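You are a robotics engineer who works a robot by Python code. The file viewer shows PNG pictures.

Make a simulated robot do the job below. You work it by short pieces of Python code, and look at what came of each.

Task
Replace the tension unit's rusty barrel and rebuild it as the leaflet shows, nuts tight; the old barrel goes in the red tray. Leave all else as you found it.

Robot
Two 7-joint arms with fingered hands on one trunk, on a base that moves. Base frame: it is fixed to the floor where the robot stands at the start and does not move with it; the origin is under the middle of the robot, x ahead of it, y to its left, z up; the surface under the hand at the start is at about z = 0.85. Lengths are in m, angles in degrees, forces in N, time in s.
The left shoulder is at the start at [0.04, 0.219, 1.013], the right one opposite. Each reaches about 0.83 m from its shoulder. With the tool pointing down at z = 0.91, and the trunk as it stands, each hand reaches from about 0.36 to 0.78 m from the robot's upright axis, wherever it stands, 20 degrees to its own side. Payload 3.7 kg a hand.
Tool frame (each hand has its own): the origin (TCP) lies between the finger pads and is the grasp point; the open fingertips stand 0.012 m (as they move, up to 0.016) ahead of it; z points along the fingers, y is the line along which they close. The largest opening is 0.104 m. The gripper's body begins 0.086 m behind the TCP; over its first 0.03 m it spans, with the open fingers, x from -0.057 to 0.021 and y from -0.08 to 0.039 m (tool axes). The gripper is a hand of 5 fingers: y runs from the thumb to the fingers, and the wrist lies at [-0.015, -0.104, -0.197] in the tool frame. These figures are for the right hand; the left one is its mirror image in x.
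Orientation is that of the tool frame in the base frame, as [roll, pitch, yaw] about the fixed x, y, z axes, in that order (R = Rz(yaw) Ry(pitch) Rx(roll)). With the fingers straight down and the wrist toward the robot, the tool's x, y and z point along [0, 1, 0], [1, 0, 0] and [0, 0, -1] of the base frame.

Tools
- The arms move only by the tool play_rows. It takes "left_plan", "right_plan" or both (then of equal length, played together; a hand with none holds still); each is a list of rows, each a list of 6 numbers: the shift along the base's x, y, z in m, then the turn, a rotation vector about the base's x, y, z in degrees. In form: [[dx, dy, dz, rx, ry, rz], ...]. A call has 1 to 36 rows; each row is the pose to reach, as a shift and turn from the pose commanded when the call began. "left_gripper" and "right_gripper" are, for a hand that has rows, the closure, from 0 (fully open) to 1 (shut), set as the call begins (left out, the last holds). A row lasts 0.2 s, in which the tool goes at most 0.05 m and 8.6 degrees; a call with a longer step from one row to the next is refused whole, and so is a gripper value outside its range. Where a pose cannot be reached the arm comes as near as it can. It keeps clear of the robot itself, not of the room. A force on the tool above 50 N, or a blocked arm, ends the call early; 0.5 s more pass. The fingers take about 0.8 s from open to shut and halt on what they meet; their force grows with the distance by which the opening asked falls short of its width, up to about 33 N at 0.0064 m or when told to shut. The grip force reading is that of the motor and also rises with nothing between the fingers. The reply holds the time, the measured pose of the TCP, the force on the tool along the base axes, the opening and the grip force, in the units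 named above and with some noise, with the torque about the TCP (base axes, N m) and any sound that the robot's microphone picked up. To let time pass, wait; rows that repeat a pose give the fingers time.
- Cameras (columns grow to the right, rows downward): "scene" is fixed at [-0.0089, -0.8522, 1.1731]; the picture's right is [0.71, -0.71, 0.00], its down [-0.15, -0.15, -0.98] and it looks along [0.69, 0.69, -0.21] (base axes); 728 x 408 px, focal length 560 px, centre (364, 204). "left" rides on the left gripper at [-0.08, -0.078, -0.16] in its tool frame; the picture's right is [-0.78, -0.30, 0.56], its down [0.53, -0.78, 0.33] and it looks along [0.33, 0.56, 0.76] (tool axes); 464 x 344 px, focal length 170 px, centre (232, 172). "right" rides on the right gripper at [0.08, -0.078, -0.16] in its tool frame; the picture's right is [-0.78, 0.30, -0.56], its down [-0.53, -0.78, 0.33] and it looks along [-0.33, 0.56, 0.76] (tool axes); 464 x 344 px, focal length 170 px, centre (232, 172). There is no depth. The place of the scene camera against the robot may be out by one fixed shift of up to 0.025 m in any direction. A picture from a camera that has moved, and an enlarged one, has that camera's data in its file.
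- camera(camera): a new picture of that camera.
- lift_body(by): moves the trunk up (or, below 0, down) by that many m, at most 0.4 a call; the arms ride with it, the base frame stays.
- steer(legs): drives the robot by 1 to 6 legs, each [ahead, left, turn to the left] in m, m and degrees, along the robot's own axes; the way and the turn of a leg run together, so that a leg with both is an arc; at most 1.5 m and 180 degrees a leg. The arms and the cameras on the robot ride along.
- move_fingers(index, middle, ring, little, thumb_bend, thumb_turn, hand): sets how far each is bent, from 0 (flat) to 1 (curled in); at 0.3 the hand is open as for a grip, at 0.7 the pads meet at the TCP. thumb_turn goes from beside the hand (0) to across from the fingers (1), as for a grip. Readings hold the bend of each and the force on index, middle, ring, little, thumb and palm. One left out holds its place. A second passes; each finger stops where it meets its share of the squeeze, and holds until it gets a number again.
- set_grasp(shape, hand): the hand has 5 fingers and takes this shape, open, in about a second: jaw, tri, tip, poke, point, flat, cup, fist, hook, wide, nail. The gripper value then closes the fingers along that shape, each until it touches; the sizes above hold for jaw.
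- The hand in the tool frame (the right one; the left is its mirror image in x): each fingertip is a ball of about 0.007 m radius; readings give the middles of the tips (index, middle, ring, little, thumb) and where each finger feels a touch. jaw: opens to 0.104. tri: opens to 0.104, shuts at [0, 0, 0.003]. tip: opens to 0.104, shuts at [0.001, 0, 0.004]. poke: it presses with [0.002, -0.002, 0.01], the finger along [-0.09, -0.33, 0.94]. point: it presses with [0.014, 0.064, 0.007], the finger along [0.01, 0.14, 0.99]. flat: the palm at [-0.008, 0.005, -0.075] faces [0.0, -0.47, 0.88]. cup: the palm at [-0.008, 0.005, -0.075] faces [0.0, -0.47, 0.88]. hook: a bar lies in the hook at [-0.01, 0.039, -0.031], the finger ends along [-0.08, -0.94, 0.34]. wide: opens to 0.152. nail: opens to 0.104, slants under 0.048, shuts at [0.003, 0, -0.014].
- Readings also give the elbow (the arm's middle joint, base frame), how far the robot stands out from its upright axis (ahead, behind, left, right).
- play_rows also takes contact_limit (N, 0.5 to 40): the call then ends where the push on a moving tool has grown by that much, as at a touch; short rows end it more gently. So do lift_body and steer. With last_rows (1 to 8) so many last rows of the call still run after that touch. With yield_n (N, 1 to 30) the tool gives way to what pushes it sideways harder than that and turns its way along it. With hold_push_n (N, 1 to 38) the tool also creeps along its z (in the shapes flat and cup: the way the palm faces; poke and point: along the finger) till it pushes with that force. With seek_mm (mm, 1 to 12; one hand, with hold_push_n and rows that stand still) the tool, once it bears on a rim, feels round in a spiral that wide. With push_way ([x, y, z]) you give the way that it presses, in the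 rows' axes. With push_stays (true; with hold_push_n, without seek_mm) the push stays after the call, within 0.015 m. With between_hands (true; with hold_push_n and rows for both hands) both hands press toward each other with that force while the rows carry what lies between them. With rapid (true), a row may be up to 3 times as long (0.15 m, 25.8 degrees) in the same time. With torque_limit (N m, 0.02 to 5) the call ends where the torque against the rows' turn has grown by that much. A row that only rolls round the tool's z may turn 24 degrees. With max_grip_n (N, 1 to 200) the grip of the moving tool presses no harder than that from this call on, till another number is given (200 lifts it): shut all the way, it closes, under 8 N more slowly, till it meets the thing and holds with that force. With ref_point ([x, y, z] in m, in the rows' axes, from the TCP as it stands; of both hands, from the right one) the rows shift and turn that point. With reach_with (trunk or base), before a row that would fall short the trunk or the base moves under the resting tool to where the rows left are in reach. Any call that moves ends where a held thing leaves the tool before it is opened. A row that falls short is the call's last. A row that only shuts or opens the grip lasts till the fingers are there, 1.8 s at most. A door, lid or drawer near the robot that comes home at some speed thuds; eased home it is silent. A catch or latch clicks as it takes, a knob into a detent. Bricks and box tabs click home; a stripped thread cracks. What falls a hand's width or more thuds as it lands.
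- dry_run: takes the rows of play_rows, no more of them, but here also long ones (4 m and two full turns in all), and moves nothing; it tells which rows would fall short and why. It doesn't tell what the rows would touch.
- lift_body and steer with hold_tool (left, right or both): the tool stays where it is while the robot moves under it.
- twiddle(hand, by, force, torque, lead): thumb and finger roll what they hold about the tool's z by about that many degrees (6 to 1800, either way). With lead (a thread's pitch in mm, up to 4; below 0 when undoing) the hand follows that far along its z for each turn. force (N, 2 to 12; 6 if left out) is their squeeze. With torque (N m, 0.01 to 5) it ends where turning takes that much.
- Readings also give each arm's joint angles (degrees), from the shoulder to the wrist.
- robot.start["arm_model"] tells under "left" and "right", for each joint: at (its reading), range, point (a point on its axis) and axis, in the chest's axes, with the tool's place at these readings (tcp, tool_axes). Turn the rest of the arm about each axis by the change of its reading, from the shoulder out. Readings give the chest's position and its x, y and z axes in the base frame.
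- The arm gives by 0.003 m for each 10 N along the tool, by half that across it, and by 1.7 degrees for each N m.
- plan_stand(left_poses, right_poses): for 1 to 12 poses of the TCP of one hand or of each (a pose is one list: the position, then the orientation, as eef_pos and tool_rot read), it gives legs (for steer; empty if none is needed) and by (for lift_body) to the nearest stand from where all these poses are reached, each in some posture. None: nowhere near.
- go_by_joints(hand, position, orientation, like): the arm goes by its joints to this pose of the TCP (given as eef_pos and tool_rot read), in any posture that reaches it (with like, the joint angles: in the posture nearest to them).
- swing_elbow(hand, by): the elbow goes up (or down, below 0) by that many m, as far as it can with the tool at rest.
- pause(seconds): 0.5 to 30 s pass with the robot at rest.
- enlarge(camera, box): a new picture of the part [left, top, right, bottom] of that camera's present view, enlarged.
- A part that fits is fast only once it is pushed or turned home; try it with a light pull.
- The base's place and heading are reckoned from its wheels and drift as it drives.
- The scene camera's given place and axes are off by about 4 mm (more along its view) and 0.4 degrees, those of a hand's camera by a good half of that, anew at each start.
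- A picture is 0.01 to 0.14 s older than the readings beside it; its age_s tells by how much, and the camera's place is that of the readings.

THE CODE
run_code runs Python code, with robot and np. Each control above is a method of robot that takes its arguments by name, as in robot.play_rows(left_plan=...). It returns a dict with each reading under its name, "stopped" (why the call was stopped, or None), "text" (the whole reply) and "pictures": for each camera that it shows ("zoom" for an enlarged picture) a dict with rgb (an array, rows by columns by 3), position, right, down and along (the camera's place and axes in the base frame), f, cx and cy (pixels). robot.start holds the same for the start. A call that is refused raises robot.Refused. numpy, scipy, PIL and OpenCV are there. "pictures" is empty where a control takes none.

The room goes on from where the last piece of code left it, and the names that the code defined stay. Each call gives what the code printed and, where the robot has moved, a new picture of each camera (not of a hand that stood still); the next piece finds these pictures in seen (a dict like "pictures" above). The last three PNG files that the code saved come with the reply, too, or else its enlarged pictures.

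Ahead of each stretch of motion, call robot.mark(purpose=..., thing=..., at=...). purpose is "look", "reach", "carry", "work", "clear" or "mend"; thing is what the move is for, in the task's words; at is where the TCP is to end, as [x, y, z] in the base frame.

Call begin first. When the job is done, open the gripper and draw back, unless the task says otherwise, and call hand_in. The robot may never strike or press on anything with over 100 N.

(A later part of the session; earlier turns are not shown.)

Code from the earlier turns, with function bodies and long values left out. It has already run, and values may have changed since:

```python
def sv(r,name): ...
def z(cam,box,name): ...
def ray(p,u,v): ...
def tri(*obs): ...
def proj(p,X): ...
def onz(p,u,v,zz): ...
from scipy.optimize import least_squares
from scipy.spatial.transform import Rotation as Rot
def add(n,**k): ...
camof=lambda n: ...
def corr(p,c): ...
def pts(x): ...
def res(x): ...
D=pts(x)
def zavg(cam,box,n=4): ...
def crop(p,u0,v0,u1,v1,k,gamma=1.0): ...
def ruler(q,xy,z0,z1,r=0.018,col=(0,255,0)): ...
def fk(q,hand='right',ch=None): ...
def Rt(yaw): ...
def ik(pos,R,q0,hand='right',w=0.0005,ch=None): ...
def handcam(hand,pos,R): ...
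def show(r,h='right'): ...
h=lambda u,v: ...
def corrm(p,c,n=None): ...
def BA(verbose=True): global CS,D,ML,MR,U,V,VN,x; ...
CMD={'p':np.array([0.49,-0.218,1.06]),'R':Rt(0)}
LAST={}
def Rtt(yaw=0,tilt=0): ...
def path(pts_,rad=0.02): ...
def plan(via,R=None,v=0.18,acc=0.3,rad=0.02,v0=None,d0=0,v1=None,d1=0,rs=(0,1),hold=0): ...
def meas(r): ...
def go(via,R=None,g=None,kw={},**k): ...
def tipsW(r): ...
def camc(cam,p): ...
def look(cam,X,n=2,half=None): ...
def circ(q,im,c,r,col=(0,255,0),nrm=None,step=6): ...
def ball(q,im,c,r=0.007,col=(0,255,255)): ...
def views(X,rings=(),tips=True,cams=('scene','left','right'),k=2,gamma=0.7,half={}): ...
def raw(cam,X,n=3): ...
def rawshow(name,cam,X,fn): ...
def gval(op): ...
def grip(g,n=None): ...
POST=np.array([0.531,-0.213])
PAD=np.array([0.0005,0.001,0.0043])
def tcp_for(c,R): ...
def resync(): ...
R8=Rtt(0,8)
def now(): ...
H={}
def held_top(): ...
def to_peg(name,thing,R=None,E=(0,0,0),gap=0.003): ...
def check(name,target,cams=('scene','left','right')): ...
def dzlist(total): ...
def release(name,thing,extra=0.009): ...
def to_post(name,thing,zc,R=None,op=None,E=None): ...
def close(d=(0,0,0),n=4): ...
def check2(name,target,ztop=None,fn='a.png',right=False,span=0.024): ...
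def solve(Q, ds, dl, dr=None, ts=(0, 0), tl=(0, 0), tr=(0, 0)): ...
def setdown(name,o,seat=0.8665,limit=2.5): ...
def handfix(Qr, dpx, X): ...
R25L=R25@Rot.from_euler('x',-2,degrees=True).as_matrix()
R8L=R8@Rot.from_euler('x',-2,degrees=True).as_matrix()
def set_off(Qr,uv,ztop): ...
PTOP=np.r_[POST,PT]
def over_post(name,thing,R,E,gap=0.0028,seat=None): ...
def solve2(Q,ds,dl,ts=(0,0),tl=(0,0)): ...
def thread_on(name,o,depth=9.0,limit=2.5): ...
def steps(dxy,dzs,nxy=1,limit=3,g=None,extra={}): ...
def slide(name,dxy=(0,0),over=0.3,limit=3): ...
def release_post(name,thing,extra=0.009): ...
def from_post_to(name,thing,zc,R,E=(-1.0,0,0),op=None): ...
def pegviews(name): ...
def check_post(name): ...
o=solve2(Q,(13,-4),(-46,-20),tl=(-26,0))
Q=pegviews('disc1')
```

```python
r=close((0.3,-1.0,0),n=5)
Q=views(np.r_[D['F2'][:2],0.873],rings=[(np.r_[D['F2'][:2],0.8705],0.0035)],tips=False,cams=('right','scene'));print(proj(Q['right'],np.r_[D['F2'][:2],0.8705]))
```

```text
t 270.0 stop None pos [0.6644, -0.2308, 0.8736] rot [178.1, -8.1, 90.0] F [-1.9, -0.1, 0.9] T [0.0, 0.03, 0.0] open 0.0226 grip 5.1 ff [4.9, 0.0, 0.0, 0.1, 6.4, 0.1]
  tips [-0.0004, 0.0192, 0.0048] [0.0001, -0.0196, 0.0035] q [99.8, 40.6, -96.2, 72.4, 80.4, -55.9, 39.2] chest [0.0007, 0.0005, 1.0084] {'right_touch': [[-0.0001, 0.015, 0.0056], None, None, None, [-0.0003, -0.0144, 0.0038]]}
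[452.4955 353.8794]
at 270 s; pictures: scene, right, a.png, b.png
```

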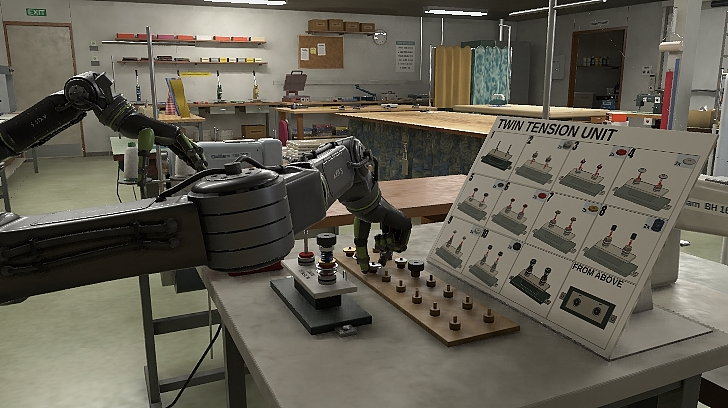

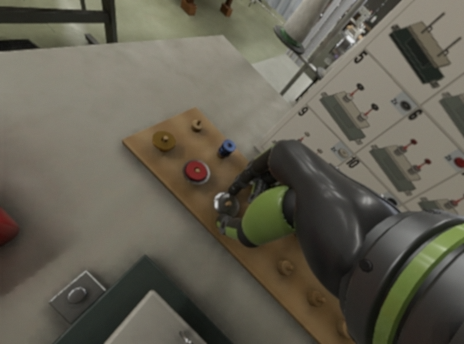

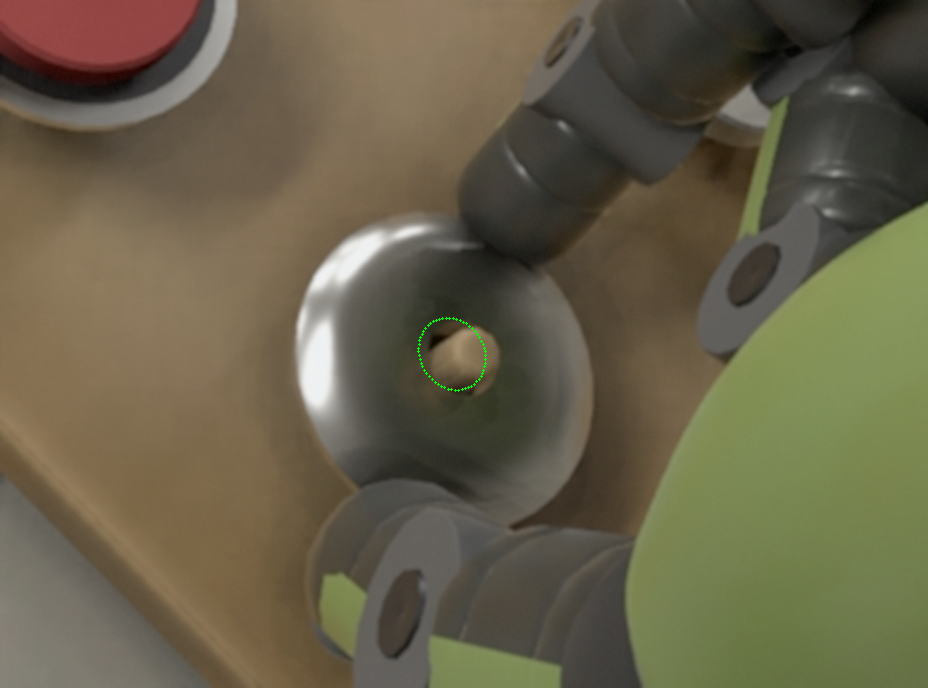

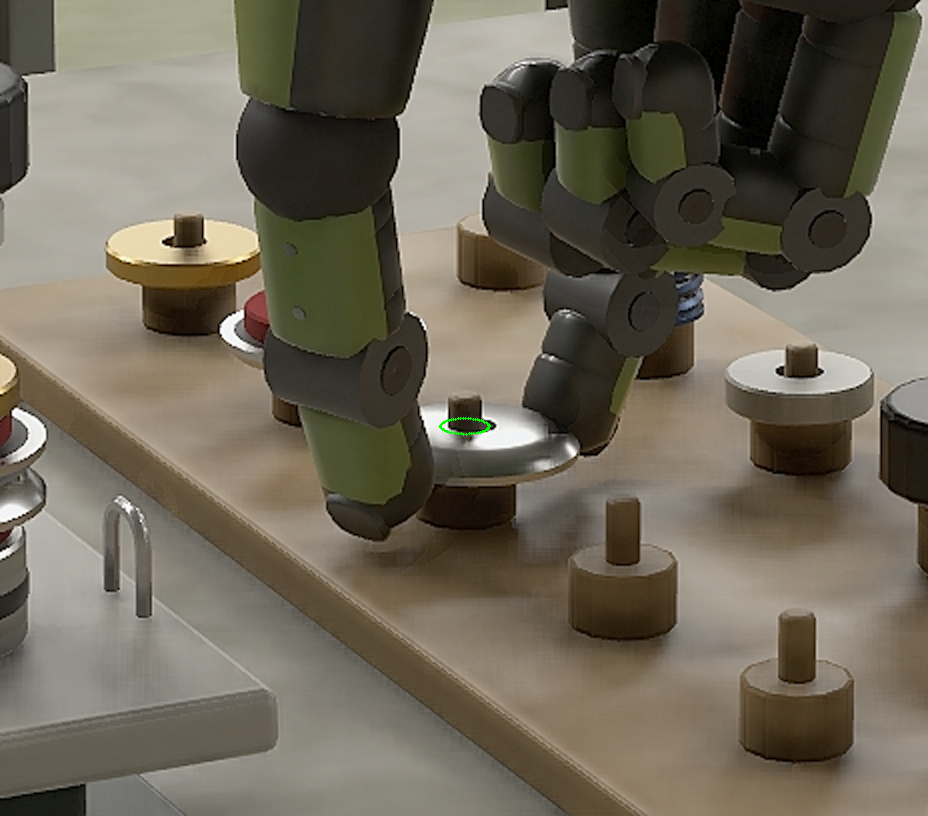

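```python
set_off(Q['right'],(462,357),0.8705);H['off']+=np.array([0,0.0006,0])
r=over_post('disc1','lower disc',R25L,(-1.3,-0.1,0.7))
Q=check_post('disc1')
```

```text
part top in tool [0.2936 3.2025 3.422 ]
STOPPED time: 271.2
left_eef_pos: [0.5002, 0.15, 1.0005]
left_tool_rot: [172.9, 24.0, 73.6]
left_force: [-0.7, -0.3, -0.3]
left_wrist_torque: [-0.03, 0.0, 0.01]
left_opening: 0.1035
left_finger_force: 0.1
left_shape: jaw
left_bend: [0.3, 0.3, 0.3, 0.3, 0.3, 0.97]
left_finger forces: [0.0, 0.0, 0.0, 0.1, 0.0, 0.1]
left_fingertips: [[-0.0056, 0.0583, 0.0033], [0.0111, 0.0585, 0.0039], [0.0284, 0.0592, -0.0002], [0.043, 0.0572, -0.0184], [-0.0001, -0.059, 0.0016]]
left_joint angles: [92.5, 55.6, -62.9, 107.2, -91.6, 69.6, -132.8]
left_elbow: [0.2307, 0.4735, 1.0269]
right_eef_pos: [0.6639, -0.2311, 0.898]
right_tool_rot: [178.0, -8.2, 90.5]
right_force: [0.0, -0.8, -0.1]
right_wrist_torque: [0.01, -0.01, 0.01]
right_opening: 0.0035
right_finger_force: 0.0
right_shape: tip
right_bend: [0.67, 0.93, 0.95, 0.96, 0.68, 1.0]
right_finger forces: [0.1, 0.1, 0.0, 0.0, 0.0, 0.0]
right_fingertips: [[0.0006, 0.0091, 0.0051], [-0.0088, -0.0051, -0.0481], [-0.0248, -0.0078, -0.0567], [-0.0367, -0.0079, -0.0618], [-0.0006, -0.0104, 0.0036]]
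right_joint angles: [101.1, 40.1, -93.8, 71.1, 81.7, -58.9, 36.9]
right_elbow: [0.2928, -0.4075, 1.0587]
right joints allow a turn about the tool's z of: [80.0, -60.0]
trunk travel left (down, up): [-0.245, 0.226]
robot x, y, heading: [-0.0008, 0.0012, -0.2]
stands out: [0.704, 0.42, 0.546, 0.475]
chest position: [0.0015, 0.0004, 1.0084]
chest axes: [[1.0, 0.0, -0.0025], [0.0, 1.0, 0.0], [0.0025, 0.0, 1.0]]
stopped in row 4 (right hand): the held thing left the tool; the commanded pose is now the measured one
t 271.2 stop stopped in row 4 (right hand): the held thing left the tool; the commanded pose is now the measured one pos [0.6639, -0.2311, 0.898] rot [178.0, -8.2, 90.5] F [0.0, -0.8, -0.1] T [0.01, -0.01, 0.01] open 0.0035 grip 0.0 ff [0.1, 0.1, 0.0, 0.0, 0.0, 0.0]
  tips [0.0006, 0.0091, 0.0051] [-0.0006, -0.0104, 0.0036] q [101.1, 40.1, -93.8, 71.1, 81.7, -58.9, 36.9] chest [0.0015, 0.0004, 1.0084] {}
  rows 12 meas-cmd [0. 0. 0.]
predicted top - post tip [135.1236 -19.1038 -73.2303]
at 271 s; pictures: scene, right, a.png, b.png, c.png
```

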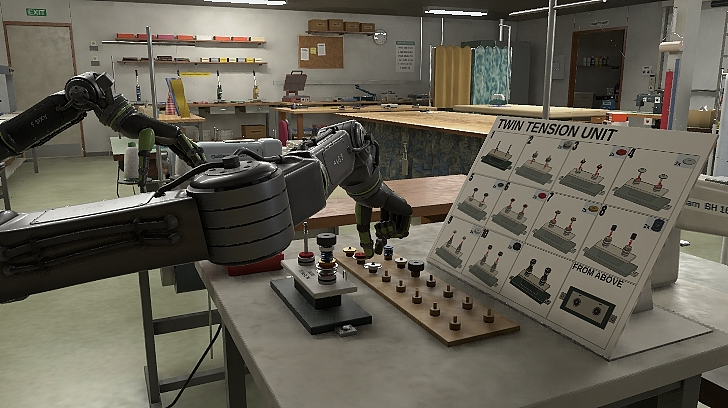

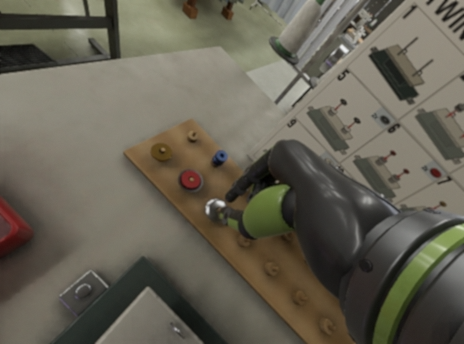

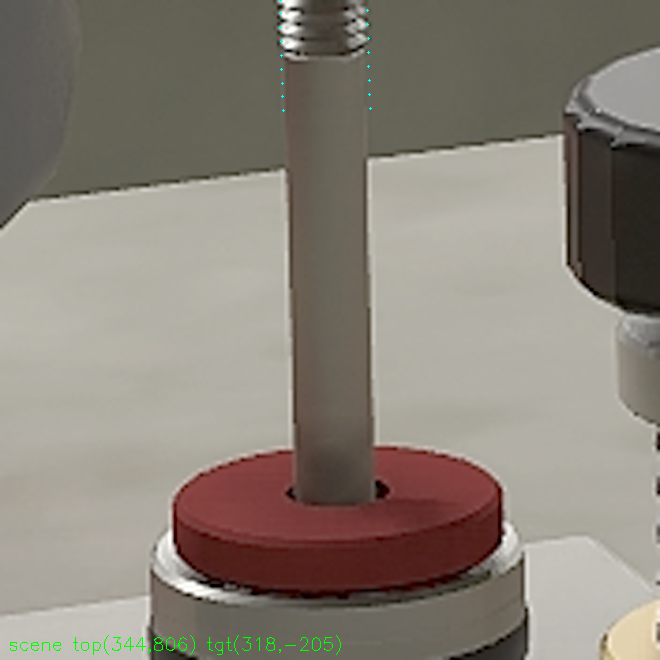

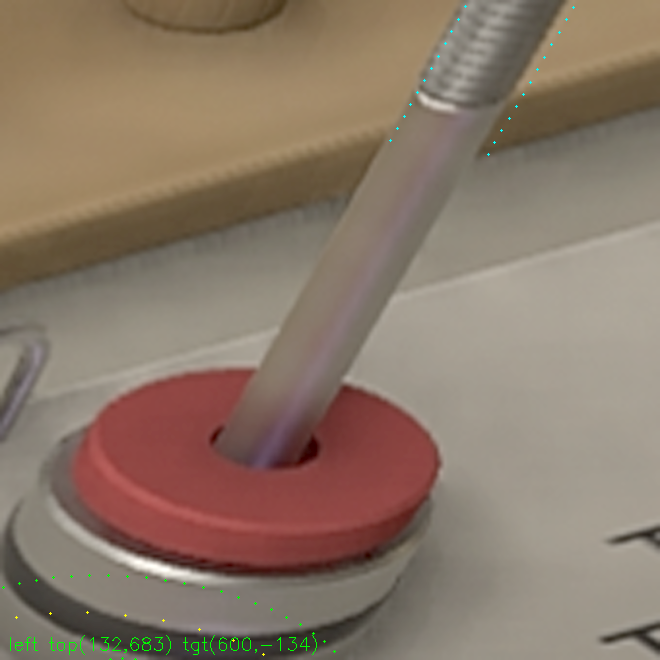

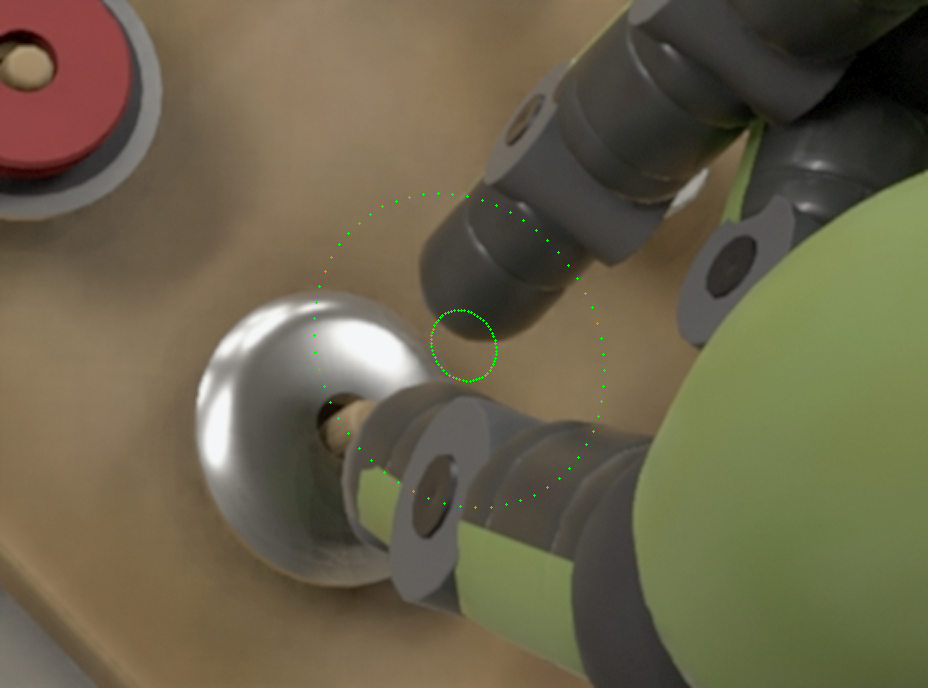

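```python
p_,R_=now();print(p_,CMD['p'])
robot.mark(purpose='mend',thing='lower disc',at=[0.663,-0.2315,0.870])
t=np.array([CMD['p'][0]-0.0006,CMD['p'][1]-0.0003,CMD['p'][2]-(0.5*(p_[2]+CMD['p'][2])-0.8699)])
grip(gval(0.042))
r=go([t],R8L,v=0.05,hold=1)
p_,R_=now();print(p_,'pad',p_+R_@PAD)
Q=pegviews('disc1')
```

```text
[ 0.6622 -0.2329  0.8965] [ 0.6639 -0.2311  0.898 ]
t 272.2 stop None pos [0.664, -0.2319, 0.8967] rot [178.0, -8.1, 90.5] F [-0.2, 0.5, 0.1] T [-0.02, -0.02, -0.04] open 0.0428 grip 0.1 ff [0.0, 0.0, 0.0, 0.1, 0.0, 0.0]
  tips [0.0005, 0.0291, 0.0044] [-0.0007, -0.0297, 0.0029] q [101.1, 40.2, -93.9, 71.2, 81.6, -58.9, 36.9] chest [0.001, 0.0005, 1.0084] {}
t 273.4 stop None pos [0.6623, -0.2324, 0.8703] rot [178.1, -7.9, 90.0] F [-0.7, -0.2, 1.3] T [-0.03, 0.07, 0.02] open 0.0434 grip 0.1 ff [0.1, 0.0, 0.0, 0.0, 2.1, 0.0]
  tips [0.0005, 0.0291, 0.0044] [-0.0007, -0.0297, 0.0029] q [98.5, 40.8, -94.3, 72.7, 79.2, -56.7, 39.1] chest [0.0006, 0.0006, 1.0085] {'right_touch': [None, None, None, None, [-0.0047, -0.0332, 0.0119]]}
  rows 5 meas-cmd [-1.  -1.  -0.4]
[ 0.6604 -0.2319  0.8701] pad [ 0.6616 -0.2308  0.866 ]
pin in right [469.7082 339.7687] top [448.7614 353.9255]
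at 273 s; pictures: scene, right, a.png, b.png, c.png
```

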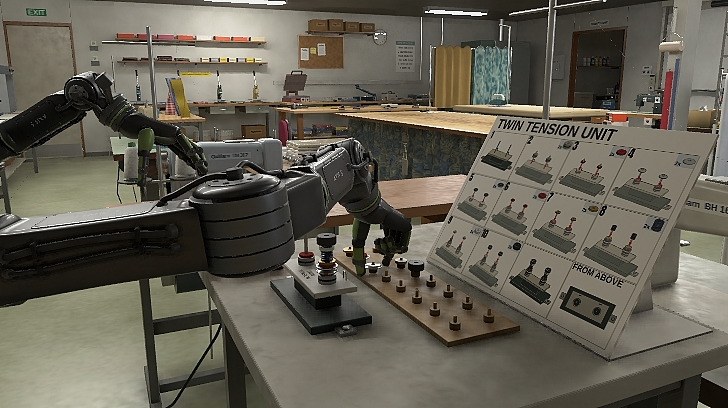

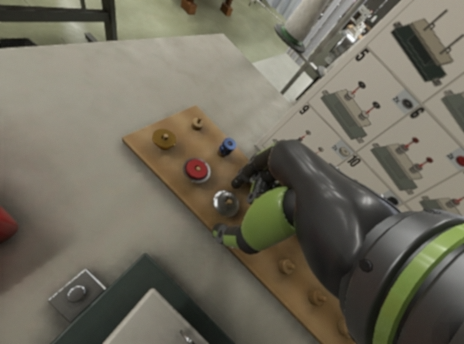

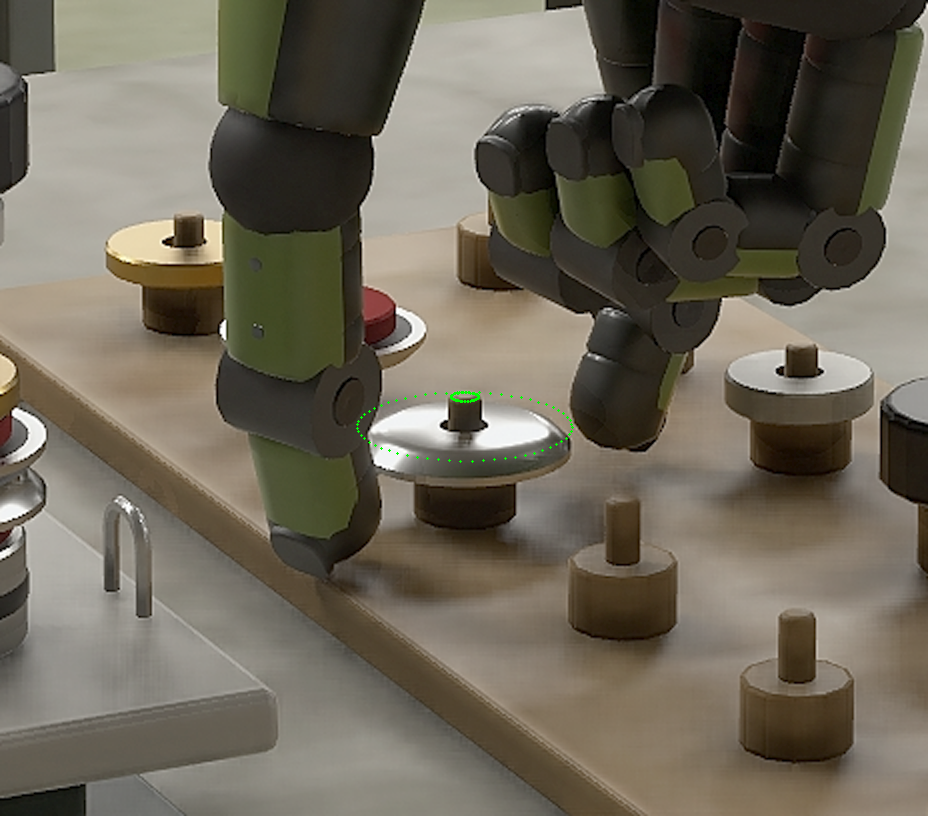

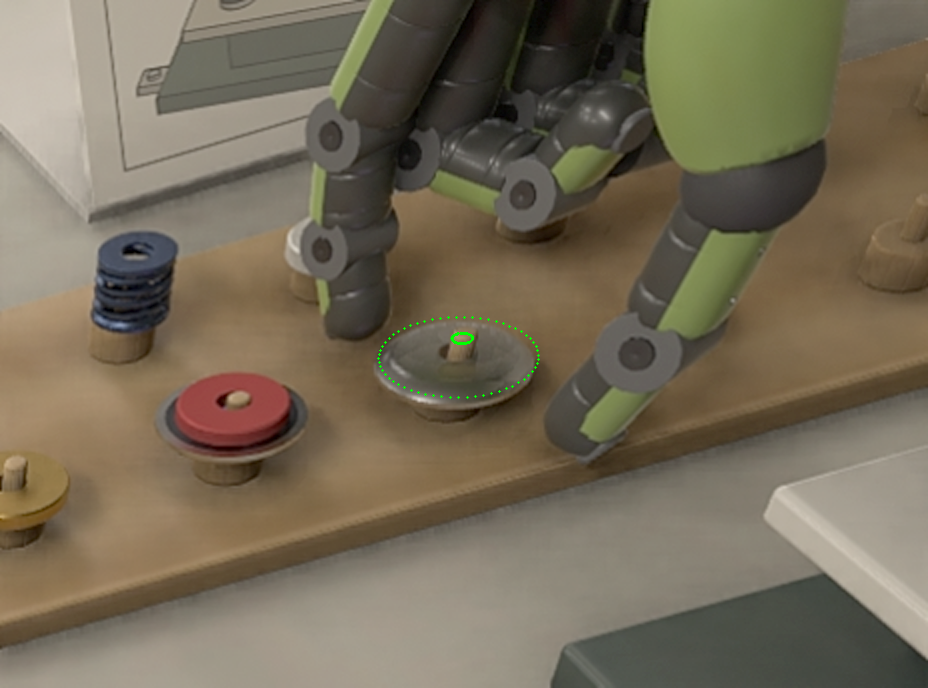

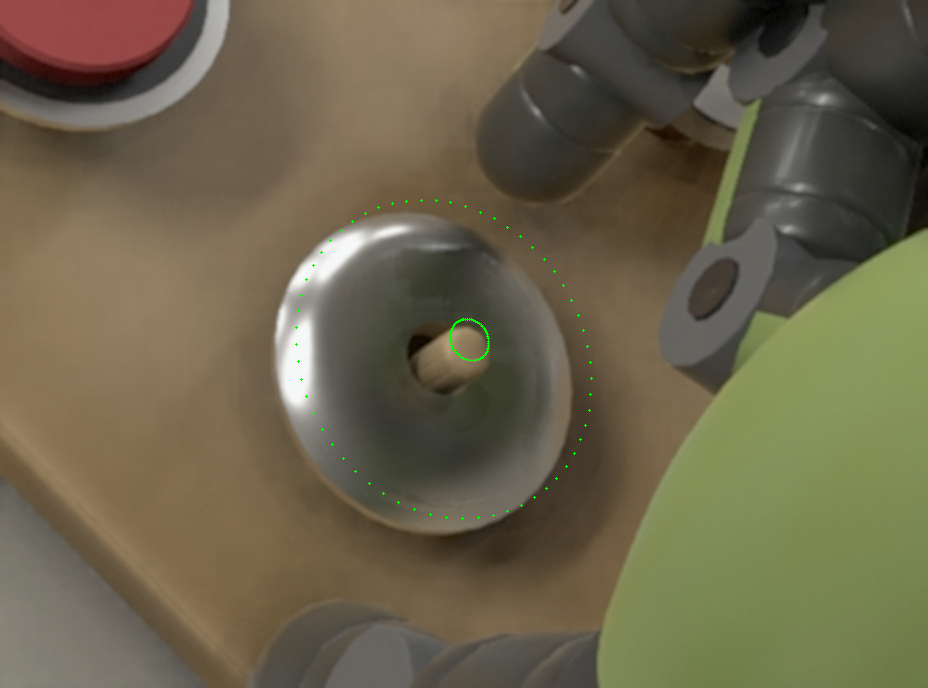

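```python
def close(d=(0,0,0),n=5,R=None):
    d=np.array(d)/1000;rv=np.zeros(3) if R is None else np.degrees(Rot.from_matrix(R@CMD['R'].T).as_rotvec())
    if np.any(d) or R is not None:
        r=robot.play_rows(right_plan=[list(d)+list(rv)]*4,right_gripper=1.0,max_grip_n=n)
    else: r=robot.play_rows(right_plan=[[0.0]*6],right_gripper=1.0,max_grip_n=n)
    LAST['r']=r;CMD['p']=CMD['p']+d
    if R is not None:CMD['R']=R
    show(r);print('  mean force',r.get('right_mean force'));return r
r=close((0,1.2,0.2),n=5,R=R8)
Q=views(np.r_[D['F2'][:2],0.873],rings=[(np.r_[D['F2'][:2],0.8705],0.0035)],tips=False,cams=('right','scene','left'));print(proj(Q['right'],np.r_[D['F2'][:2],0.8705]))
```

```text
t 274.6 stop None pos [0.6607, -0.2308, 0.8702] rot [-179.7, -8.0, 90.3] F [-3.5, -0.1, 1.9] T [0.03, 0.08, -0.01] open 0.0219 grip 5.6 ff [0.5, 0.1, 0.0, 0.1, 4.8, 0.0]
  tips [0.0005, 0.0178, 0.005] [-0.0007, -0.0188, 0.0027] q [98.5, 39.5, -93.9, 70.2, 81.6, -58.6, 36.6] chest [0.0009, 0.0006, 1.0084] {'right_touch': [[0.0015, 0.0154, -0.0052], None, None, None, [-0.0035, -0.017, 0.0068]]}
  mean force [-0.48, 0.14, 1.53]
[450.5111 349.9698]
at 275 s; pictures: scene, right, a.png, b.png, c.png
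```

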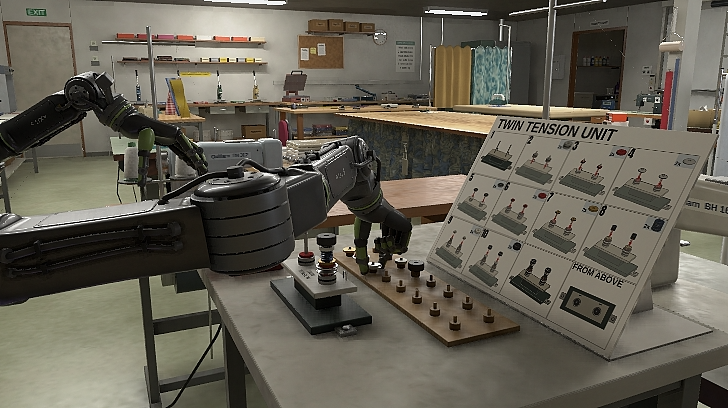

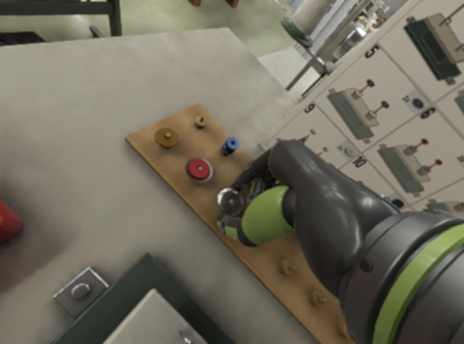

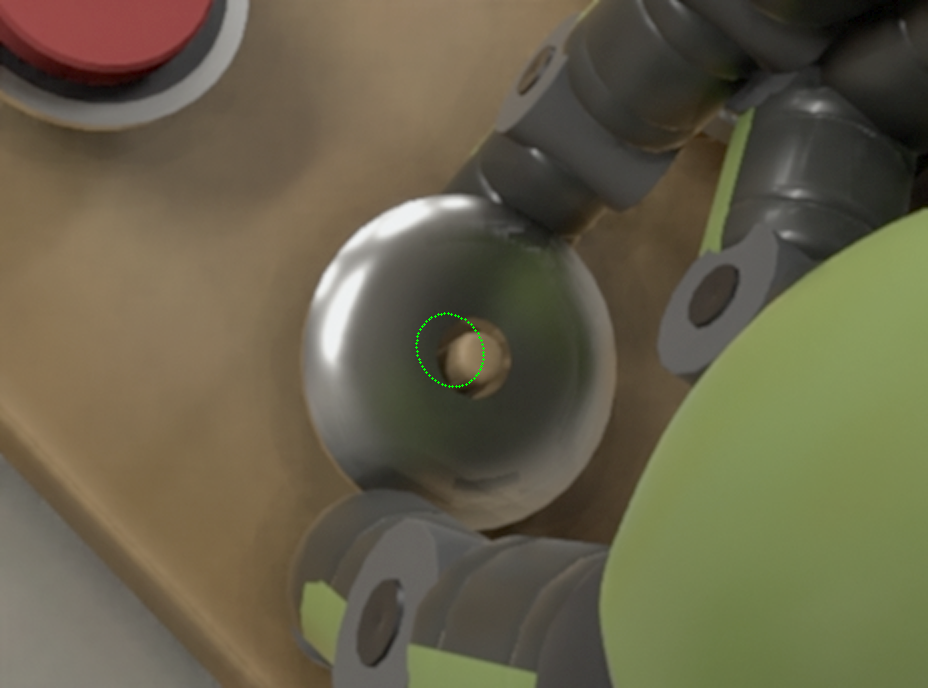

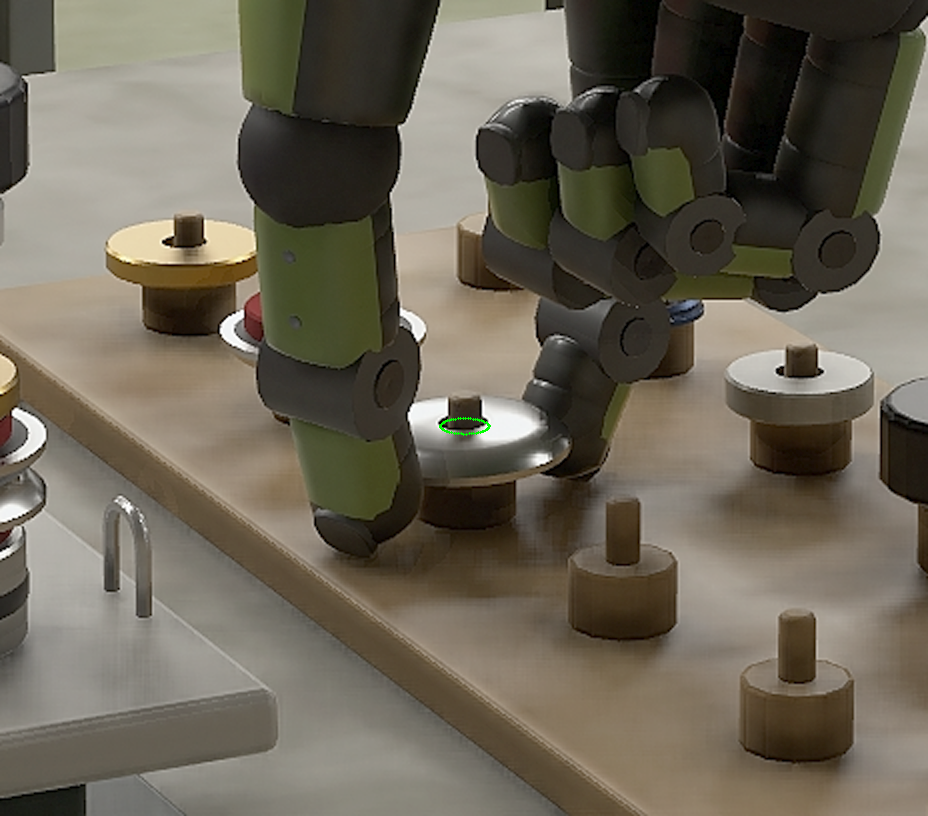

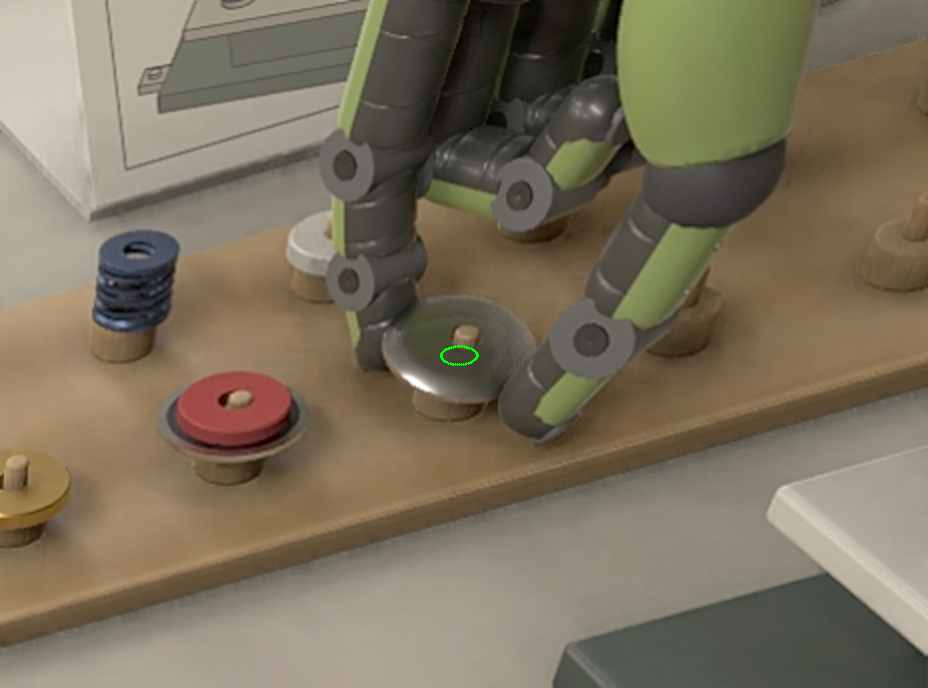

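```python
robot.mark(purpose='mend',thing='lower disc',at=(CMD['p']+[0,0,0.0016]).tolist())
d=np.array([0.0005,0,0.0016])
r=robot.play_rows(right_plan=[list(d)+[0,0,0]]*4,right_gripper=gval(0.040));CMD['p']=CMD['p']+d;LAST['r']=r;show(r)
p_,R_=now();print(p_,'pad',p_+R_@PAD)
Q=pegviews('disc1')
```

```text
t 275.7 stop None pos [0.6622, -0.2298, 0.8718] rot [-179.7, -8.0, 90.3] F [-0.5, -0.3, -0.6] T [0.0, -0.03, -0.03] open 0.0414 grip 0.0 ff [0.1, 0.1, 0.1, 0.1, 0.1, 0.0]
  tips [-0.0001, 0.0283, 0.0034] [0.0002, -0.0292, 0.0036] q [98.6, 39.3, -93.8, 69.8, 81.8, -58.7, 36.4] chest [0.0011, 0.0005, 1.0084] {}
[ 0.6608 -0.2303  0.8711] pad [ 0.6617 -0.2292  0.8669]
pin in right [472.6053 336.4345] top [451.8812 348.9377]
at 276 s; pictures: scene, right, a.png, b.png, c.png
```

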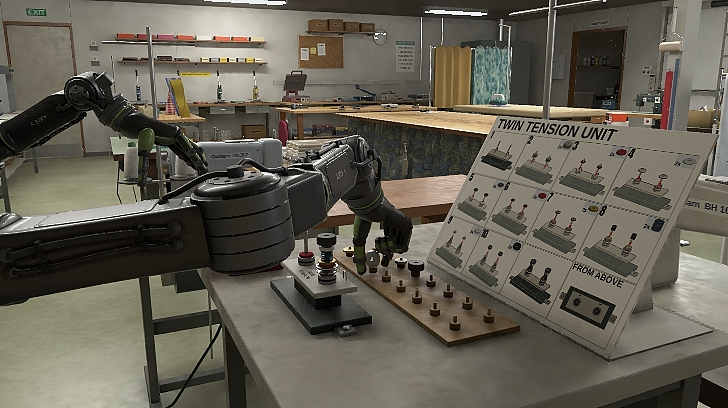

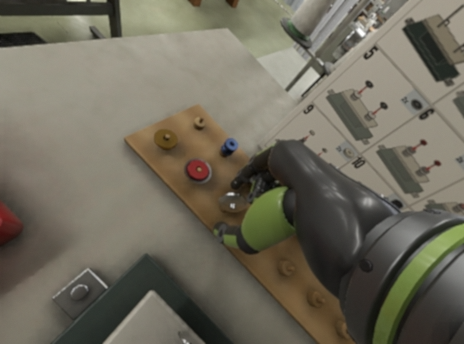

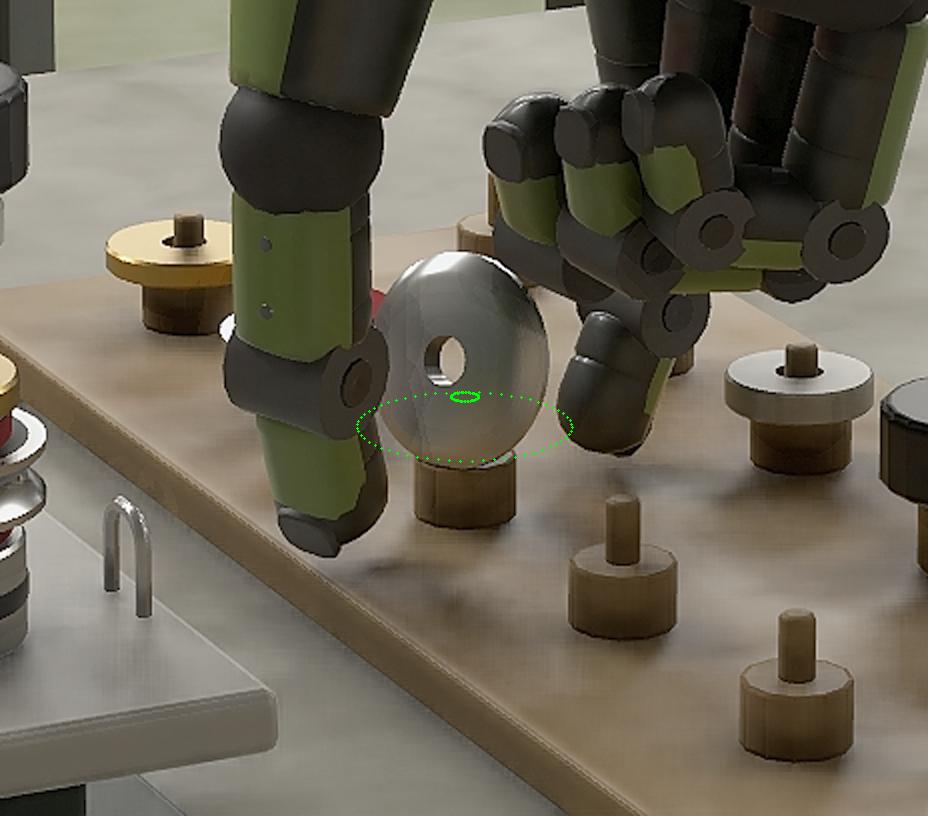

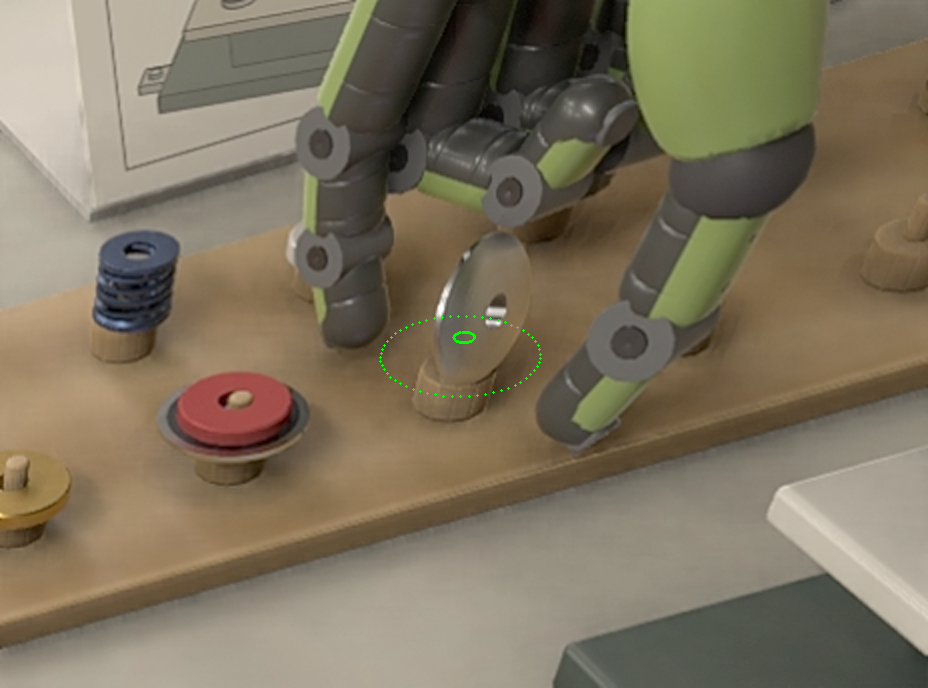

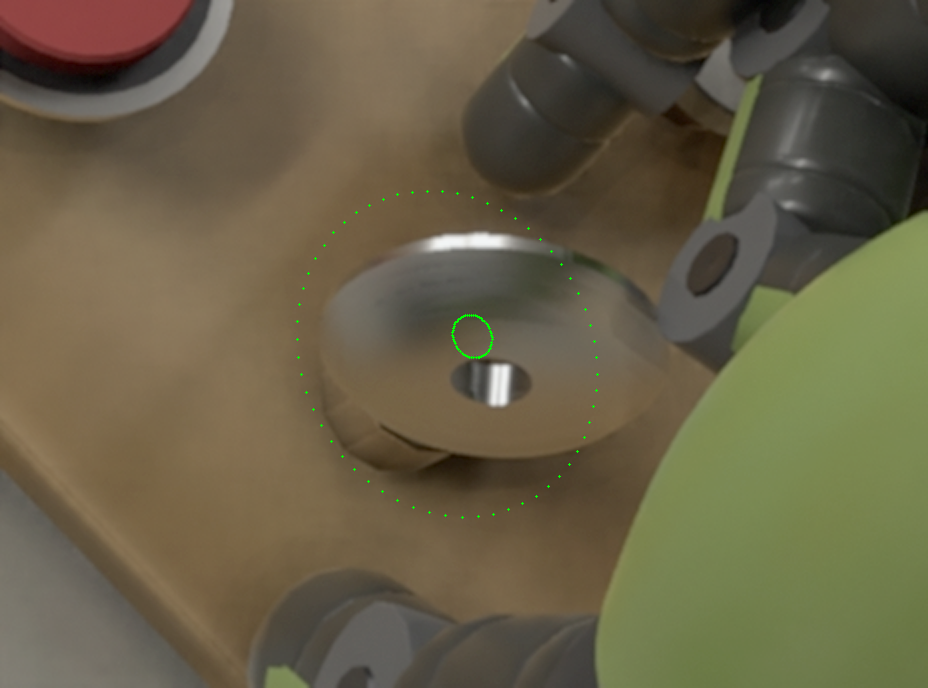

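```python
Q=views(np.r_[D['F2'][:2],0.882],tips=False)
X,e=tri((Q['scene'],*proj(Q['scene'],np.r_[D['F2'][:2],0.882])),(Q['left'],*proj(Q['left'],np.r_[D['F2'][:2],0.882])))
for c in Q:print(c,proj(Q[c],np.r_[D['F2'][:2],0.882]),proj(Q[c],np.r_[D['F2'][:2],0.8575]))
print(now()[0],LAST['r']['right_fingertips'])
```

```text
scene [464.9389 409.9644] [464.7496 571.6898]
left [460.1415 344.2304] [433.765 443.842]
right [465.0553 345.5839] [354.9184 412.031 ]
[ 0.6608 -0.2303  0.8711] [[-0.0001, 0.0283, 0.0034], [-0.0088, -0.0036, -0.0476], [-0.0255, -0.0074, -0.0552], [-0.0369, -0.0079, -0.0619], [0.0002, -0.0292, 0.0036]]
at 276 s; pictures: a.png, b.png, c.png
```

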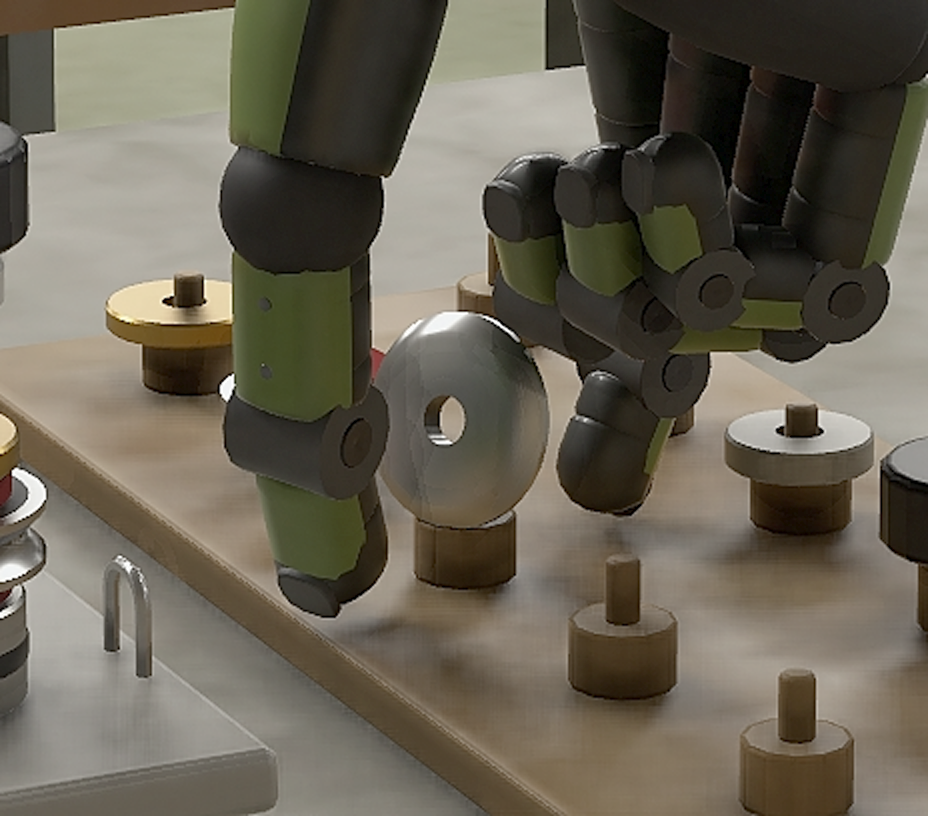

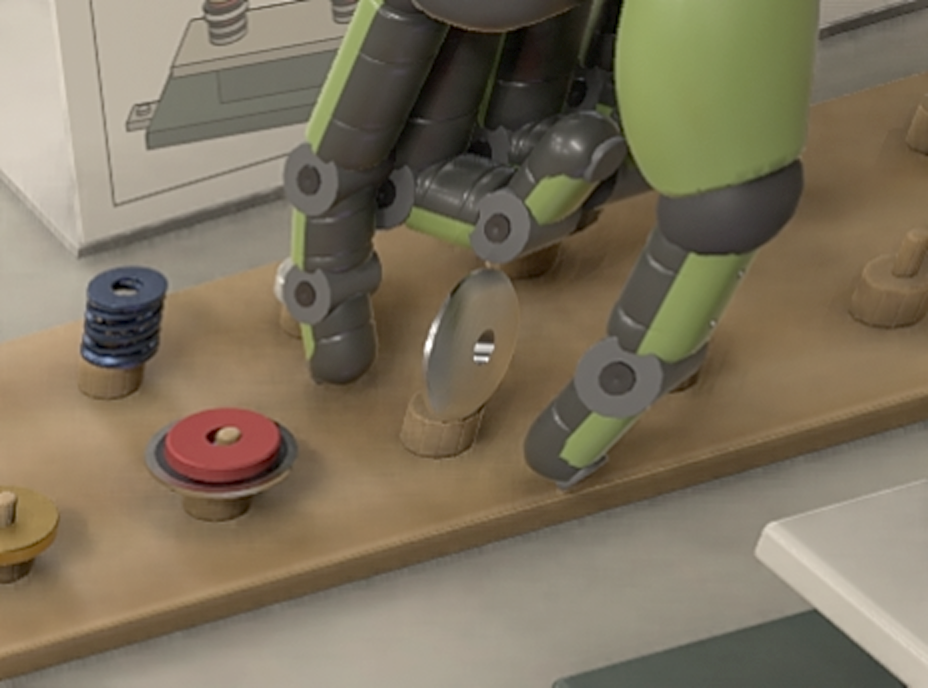

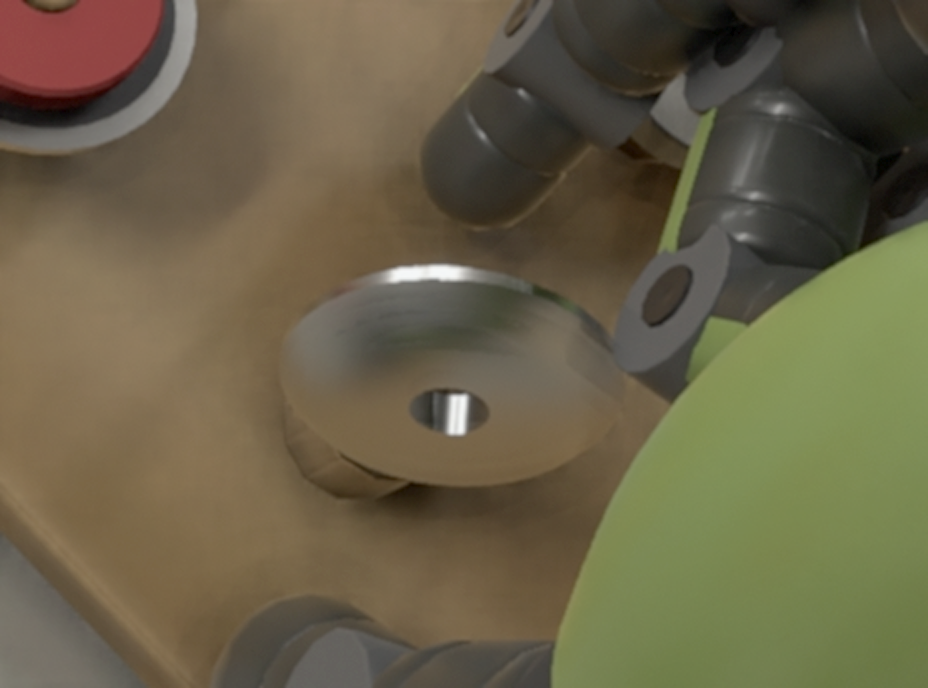

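```python
hs=(445,420);hl=(484,347);hr=(449,412)
print(tri((Q['scene'],*hs),(Q['left'],*hl),(Q['right'],*hr)),D['F2'])
rim={'scene':[(455,311),(500,324),(535,368),(549,425),(540,478),(510,517),(470,528),(425,519),(378,385),(400,340)],
     'left':[(490,268),(460,283),(436,320),(425,360),(429,400),(448,420),(520,315),(514,282),(505,370)],
     'right':[(440,265),(360,278),(300,320),(281,368),(520,277),(590,316),(627,385)]}
def rimpts(v):
    n=np.array([np.cos(v[3])*np.cos(v[4]),np.sin(v[3])*np.cos(v[4]),np.sin(v[4])]);e1=np.cross(n,[0,0,1]);e1/=np.linalg.norm(e1);e2=np.cross(n,e1)
    a=np.linspace(0,2*np.pi,720)[:,None];return v[:3]+0.0153*(np.cos(a)*e1+np.sin(a)*e2),n
def rr(v):
    Pn,n=rimpts(v);out=[]
    for c,l in rim.items():
        uv=np.array([proj(Q[c],p) for p in Pn[::2]])
        for q_ in l:out.append(np.sqrt(np.min(((uv-q_)**2).sum(1))+1)/3)
    for c,hh in(('scene',hs),('left',hl),('right',hr)):out+=list((proj(Q[c],v[:3]+n*0.0034)-hh)/3)
    return out
s=least_squares(rr,[0.661,-0.231,0.882,np.pi,0],x_scale=[.001,.001,.001,.05,.05],diff_step=1e-4)
print(s.x[:3],np.degrees(s.x[3:]),s.cost)
DISC=s.x.copy()
```

```text
(array([ 0.6585, -0.2306,  0.8822]), [0.00031693281517008494, 0.000929295838574747, 0.0009909651732906031]) [ 0.664  -0.2296  0.8749]
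[ 0.6617 -0.2303  0.8809] [186.7265  15.4352] 36.23573111516846
at 276 s; pictures: none, as the robot has not moved
```

```python
RF=Rtt(6,4)@Rot.from_euler('x',15,degrees=True).as_matrix()
print('tool y',RF[:,1])
pinch=np.array([0.6614,-0.2303,0.8885]);tt=pinch-RF@np.array([0.0005,0.002,0.0035])
t=CMD['p']+(tt-np.array([0.6615,-0.230,0.8715]));print(t,CMD['p'])
SPOT=np.array([0.46,-0.455])
rv=np.degrees(Rot.from_matrix(RF@CMD['R'].T).as_rotvec())
print(robot.dry_run(right_plan=[list(np.array(p)-CMD['p'])+list(rv) for p in[t,t+[0,0,0.05],(0.61,-0.38,0.95),(0.46,-0.455,0.92),(0.46,-0.455,0.875)]])['text'][:200])
robot.mark(purpose='mend',thing='lower disc',at=t.tolist())
r=go([CMD['p']+[0,0,0.008],t],RF,v=0.03,rad=0.004,rs=(0.35,1),hold=1)
p_,R_=now();print(p_,'want',tt)
Q=views(np.r_[D['F2'][:2],0.886],tips=True)
```

```text
tool y [ 0.9587  0.1189 -0.2582]
[ 0.6628 -0.2314  0.8933] [ 0.6638 -0.2302  0.8725]
every row is in reach
right fingertips at the last pose, as now bent (base frame): [[0.485, -0.452, 0.862], [0.469, -0.467, 0.92], [0.47, -0.484, 0.927], [0.472, -0.496, 0.933], [0.43, -0.459, 0.878]]
t 277.2 stop None pos [0.6626, -0.2318, 0.8921] rot [-164.8, -3.7, 96.2] F [0.7, 0.7, -0.3] T [0.02, 0.01, 0.0] open 0.0419 grip 0.1 ff [0.1, 0.1, 0.0, 0.0, 0.0, 0.0]
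  tips [-0.0001, 0.0283, 0.0034] [0.0002, -0.0292, 0.0036] q [100.5, 24.5, -91.1, 41.3, 93.3, -77.0, 11.5] chest [0.0014, 0.0009, 1.0084] {}
  rows 5 meas-cmd [-0.2 -0.4 -1.2]
[ 0.6623 -0.2314  0.892 ] want [ 0.6605 -0.2312  0.8924]
at 277 s; pictures: scene, right, a.png, b.png, c.png
```

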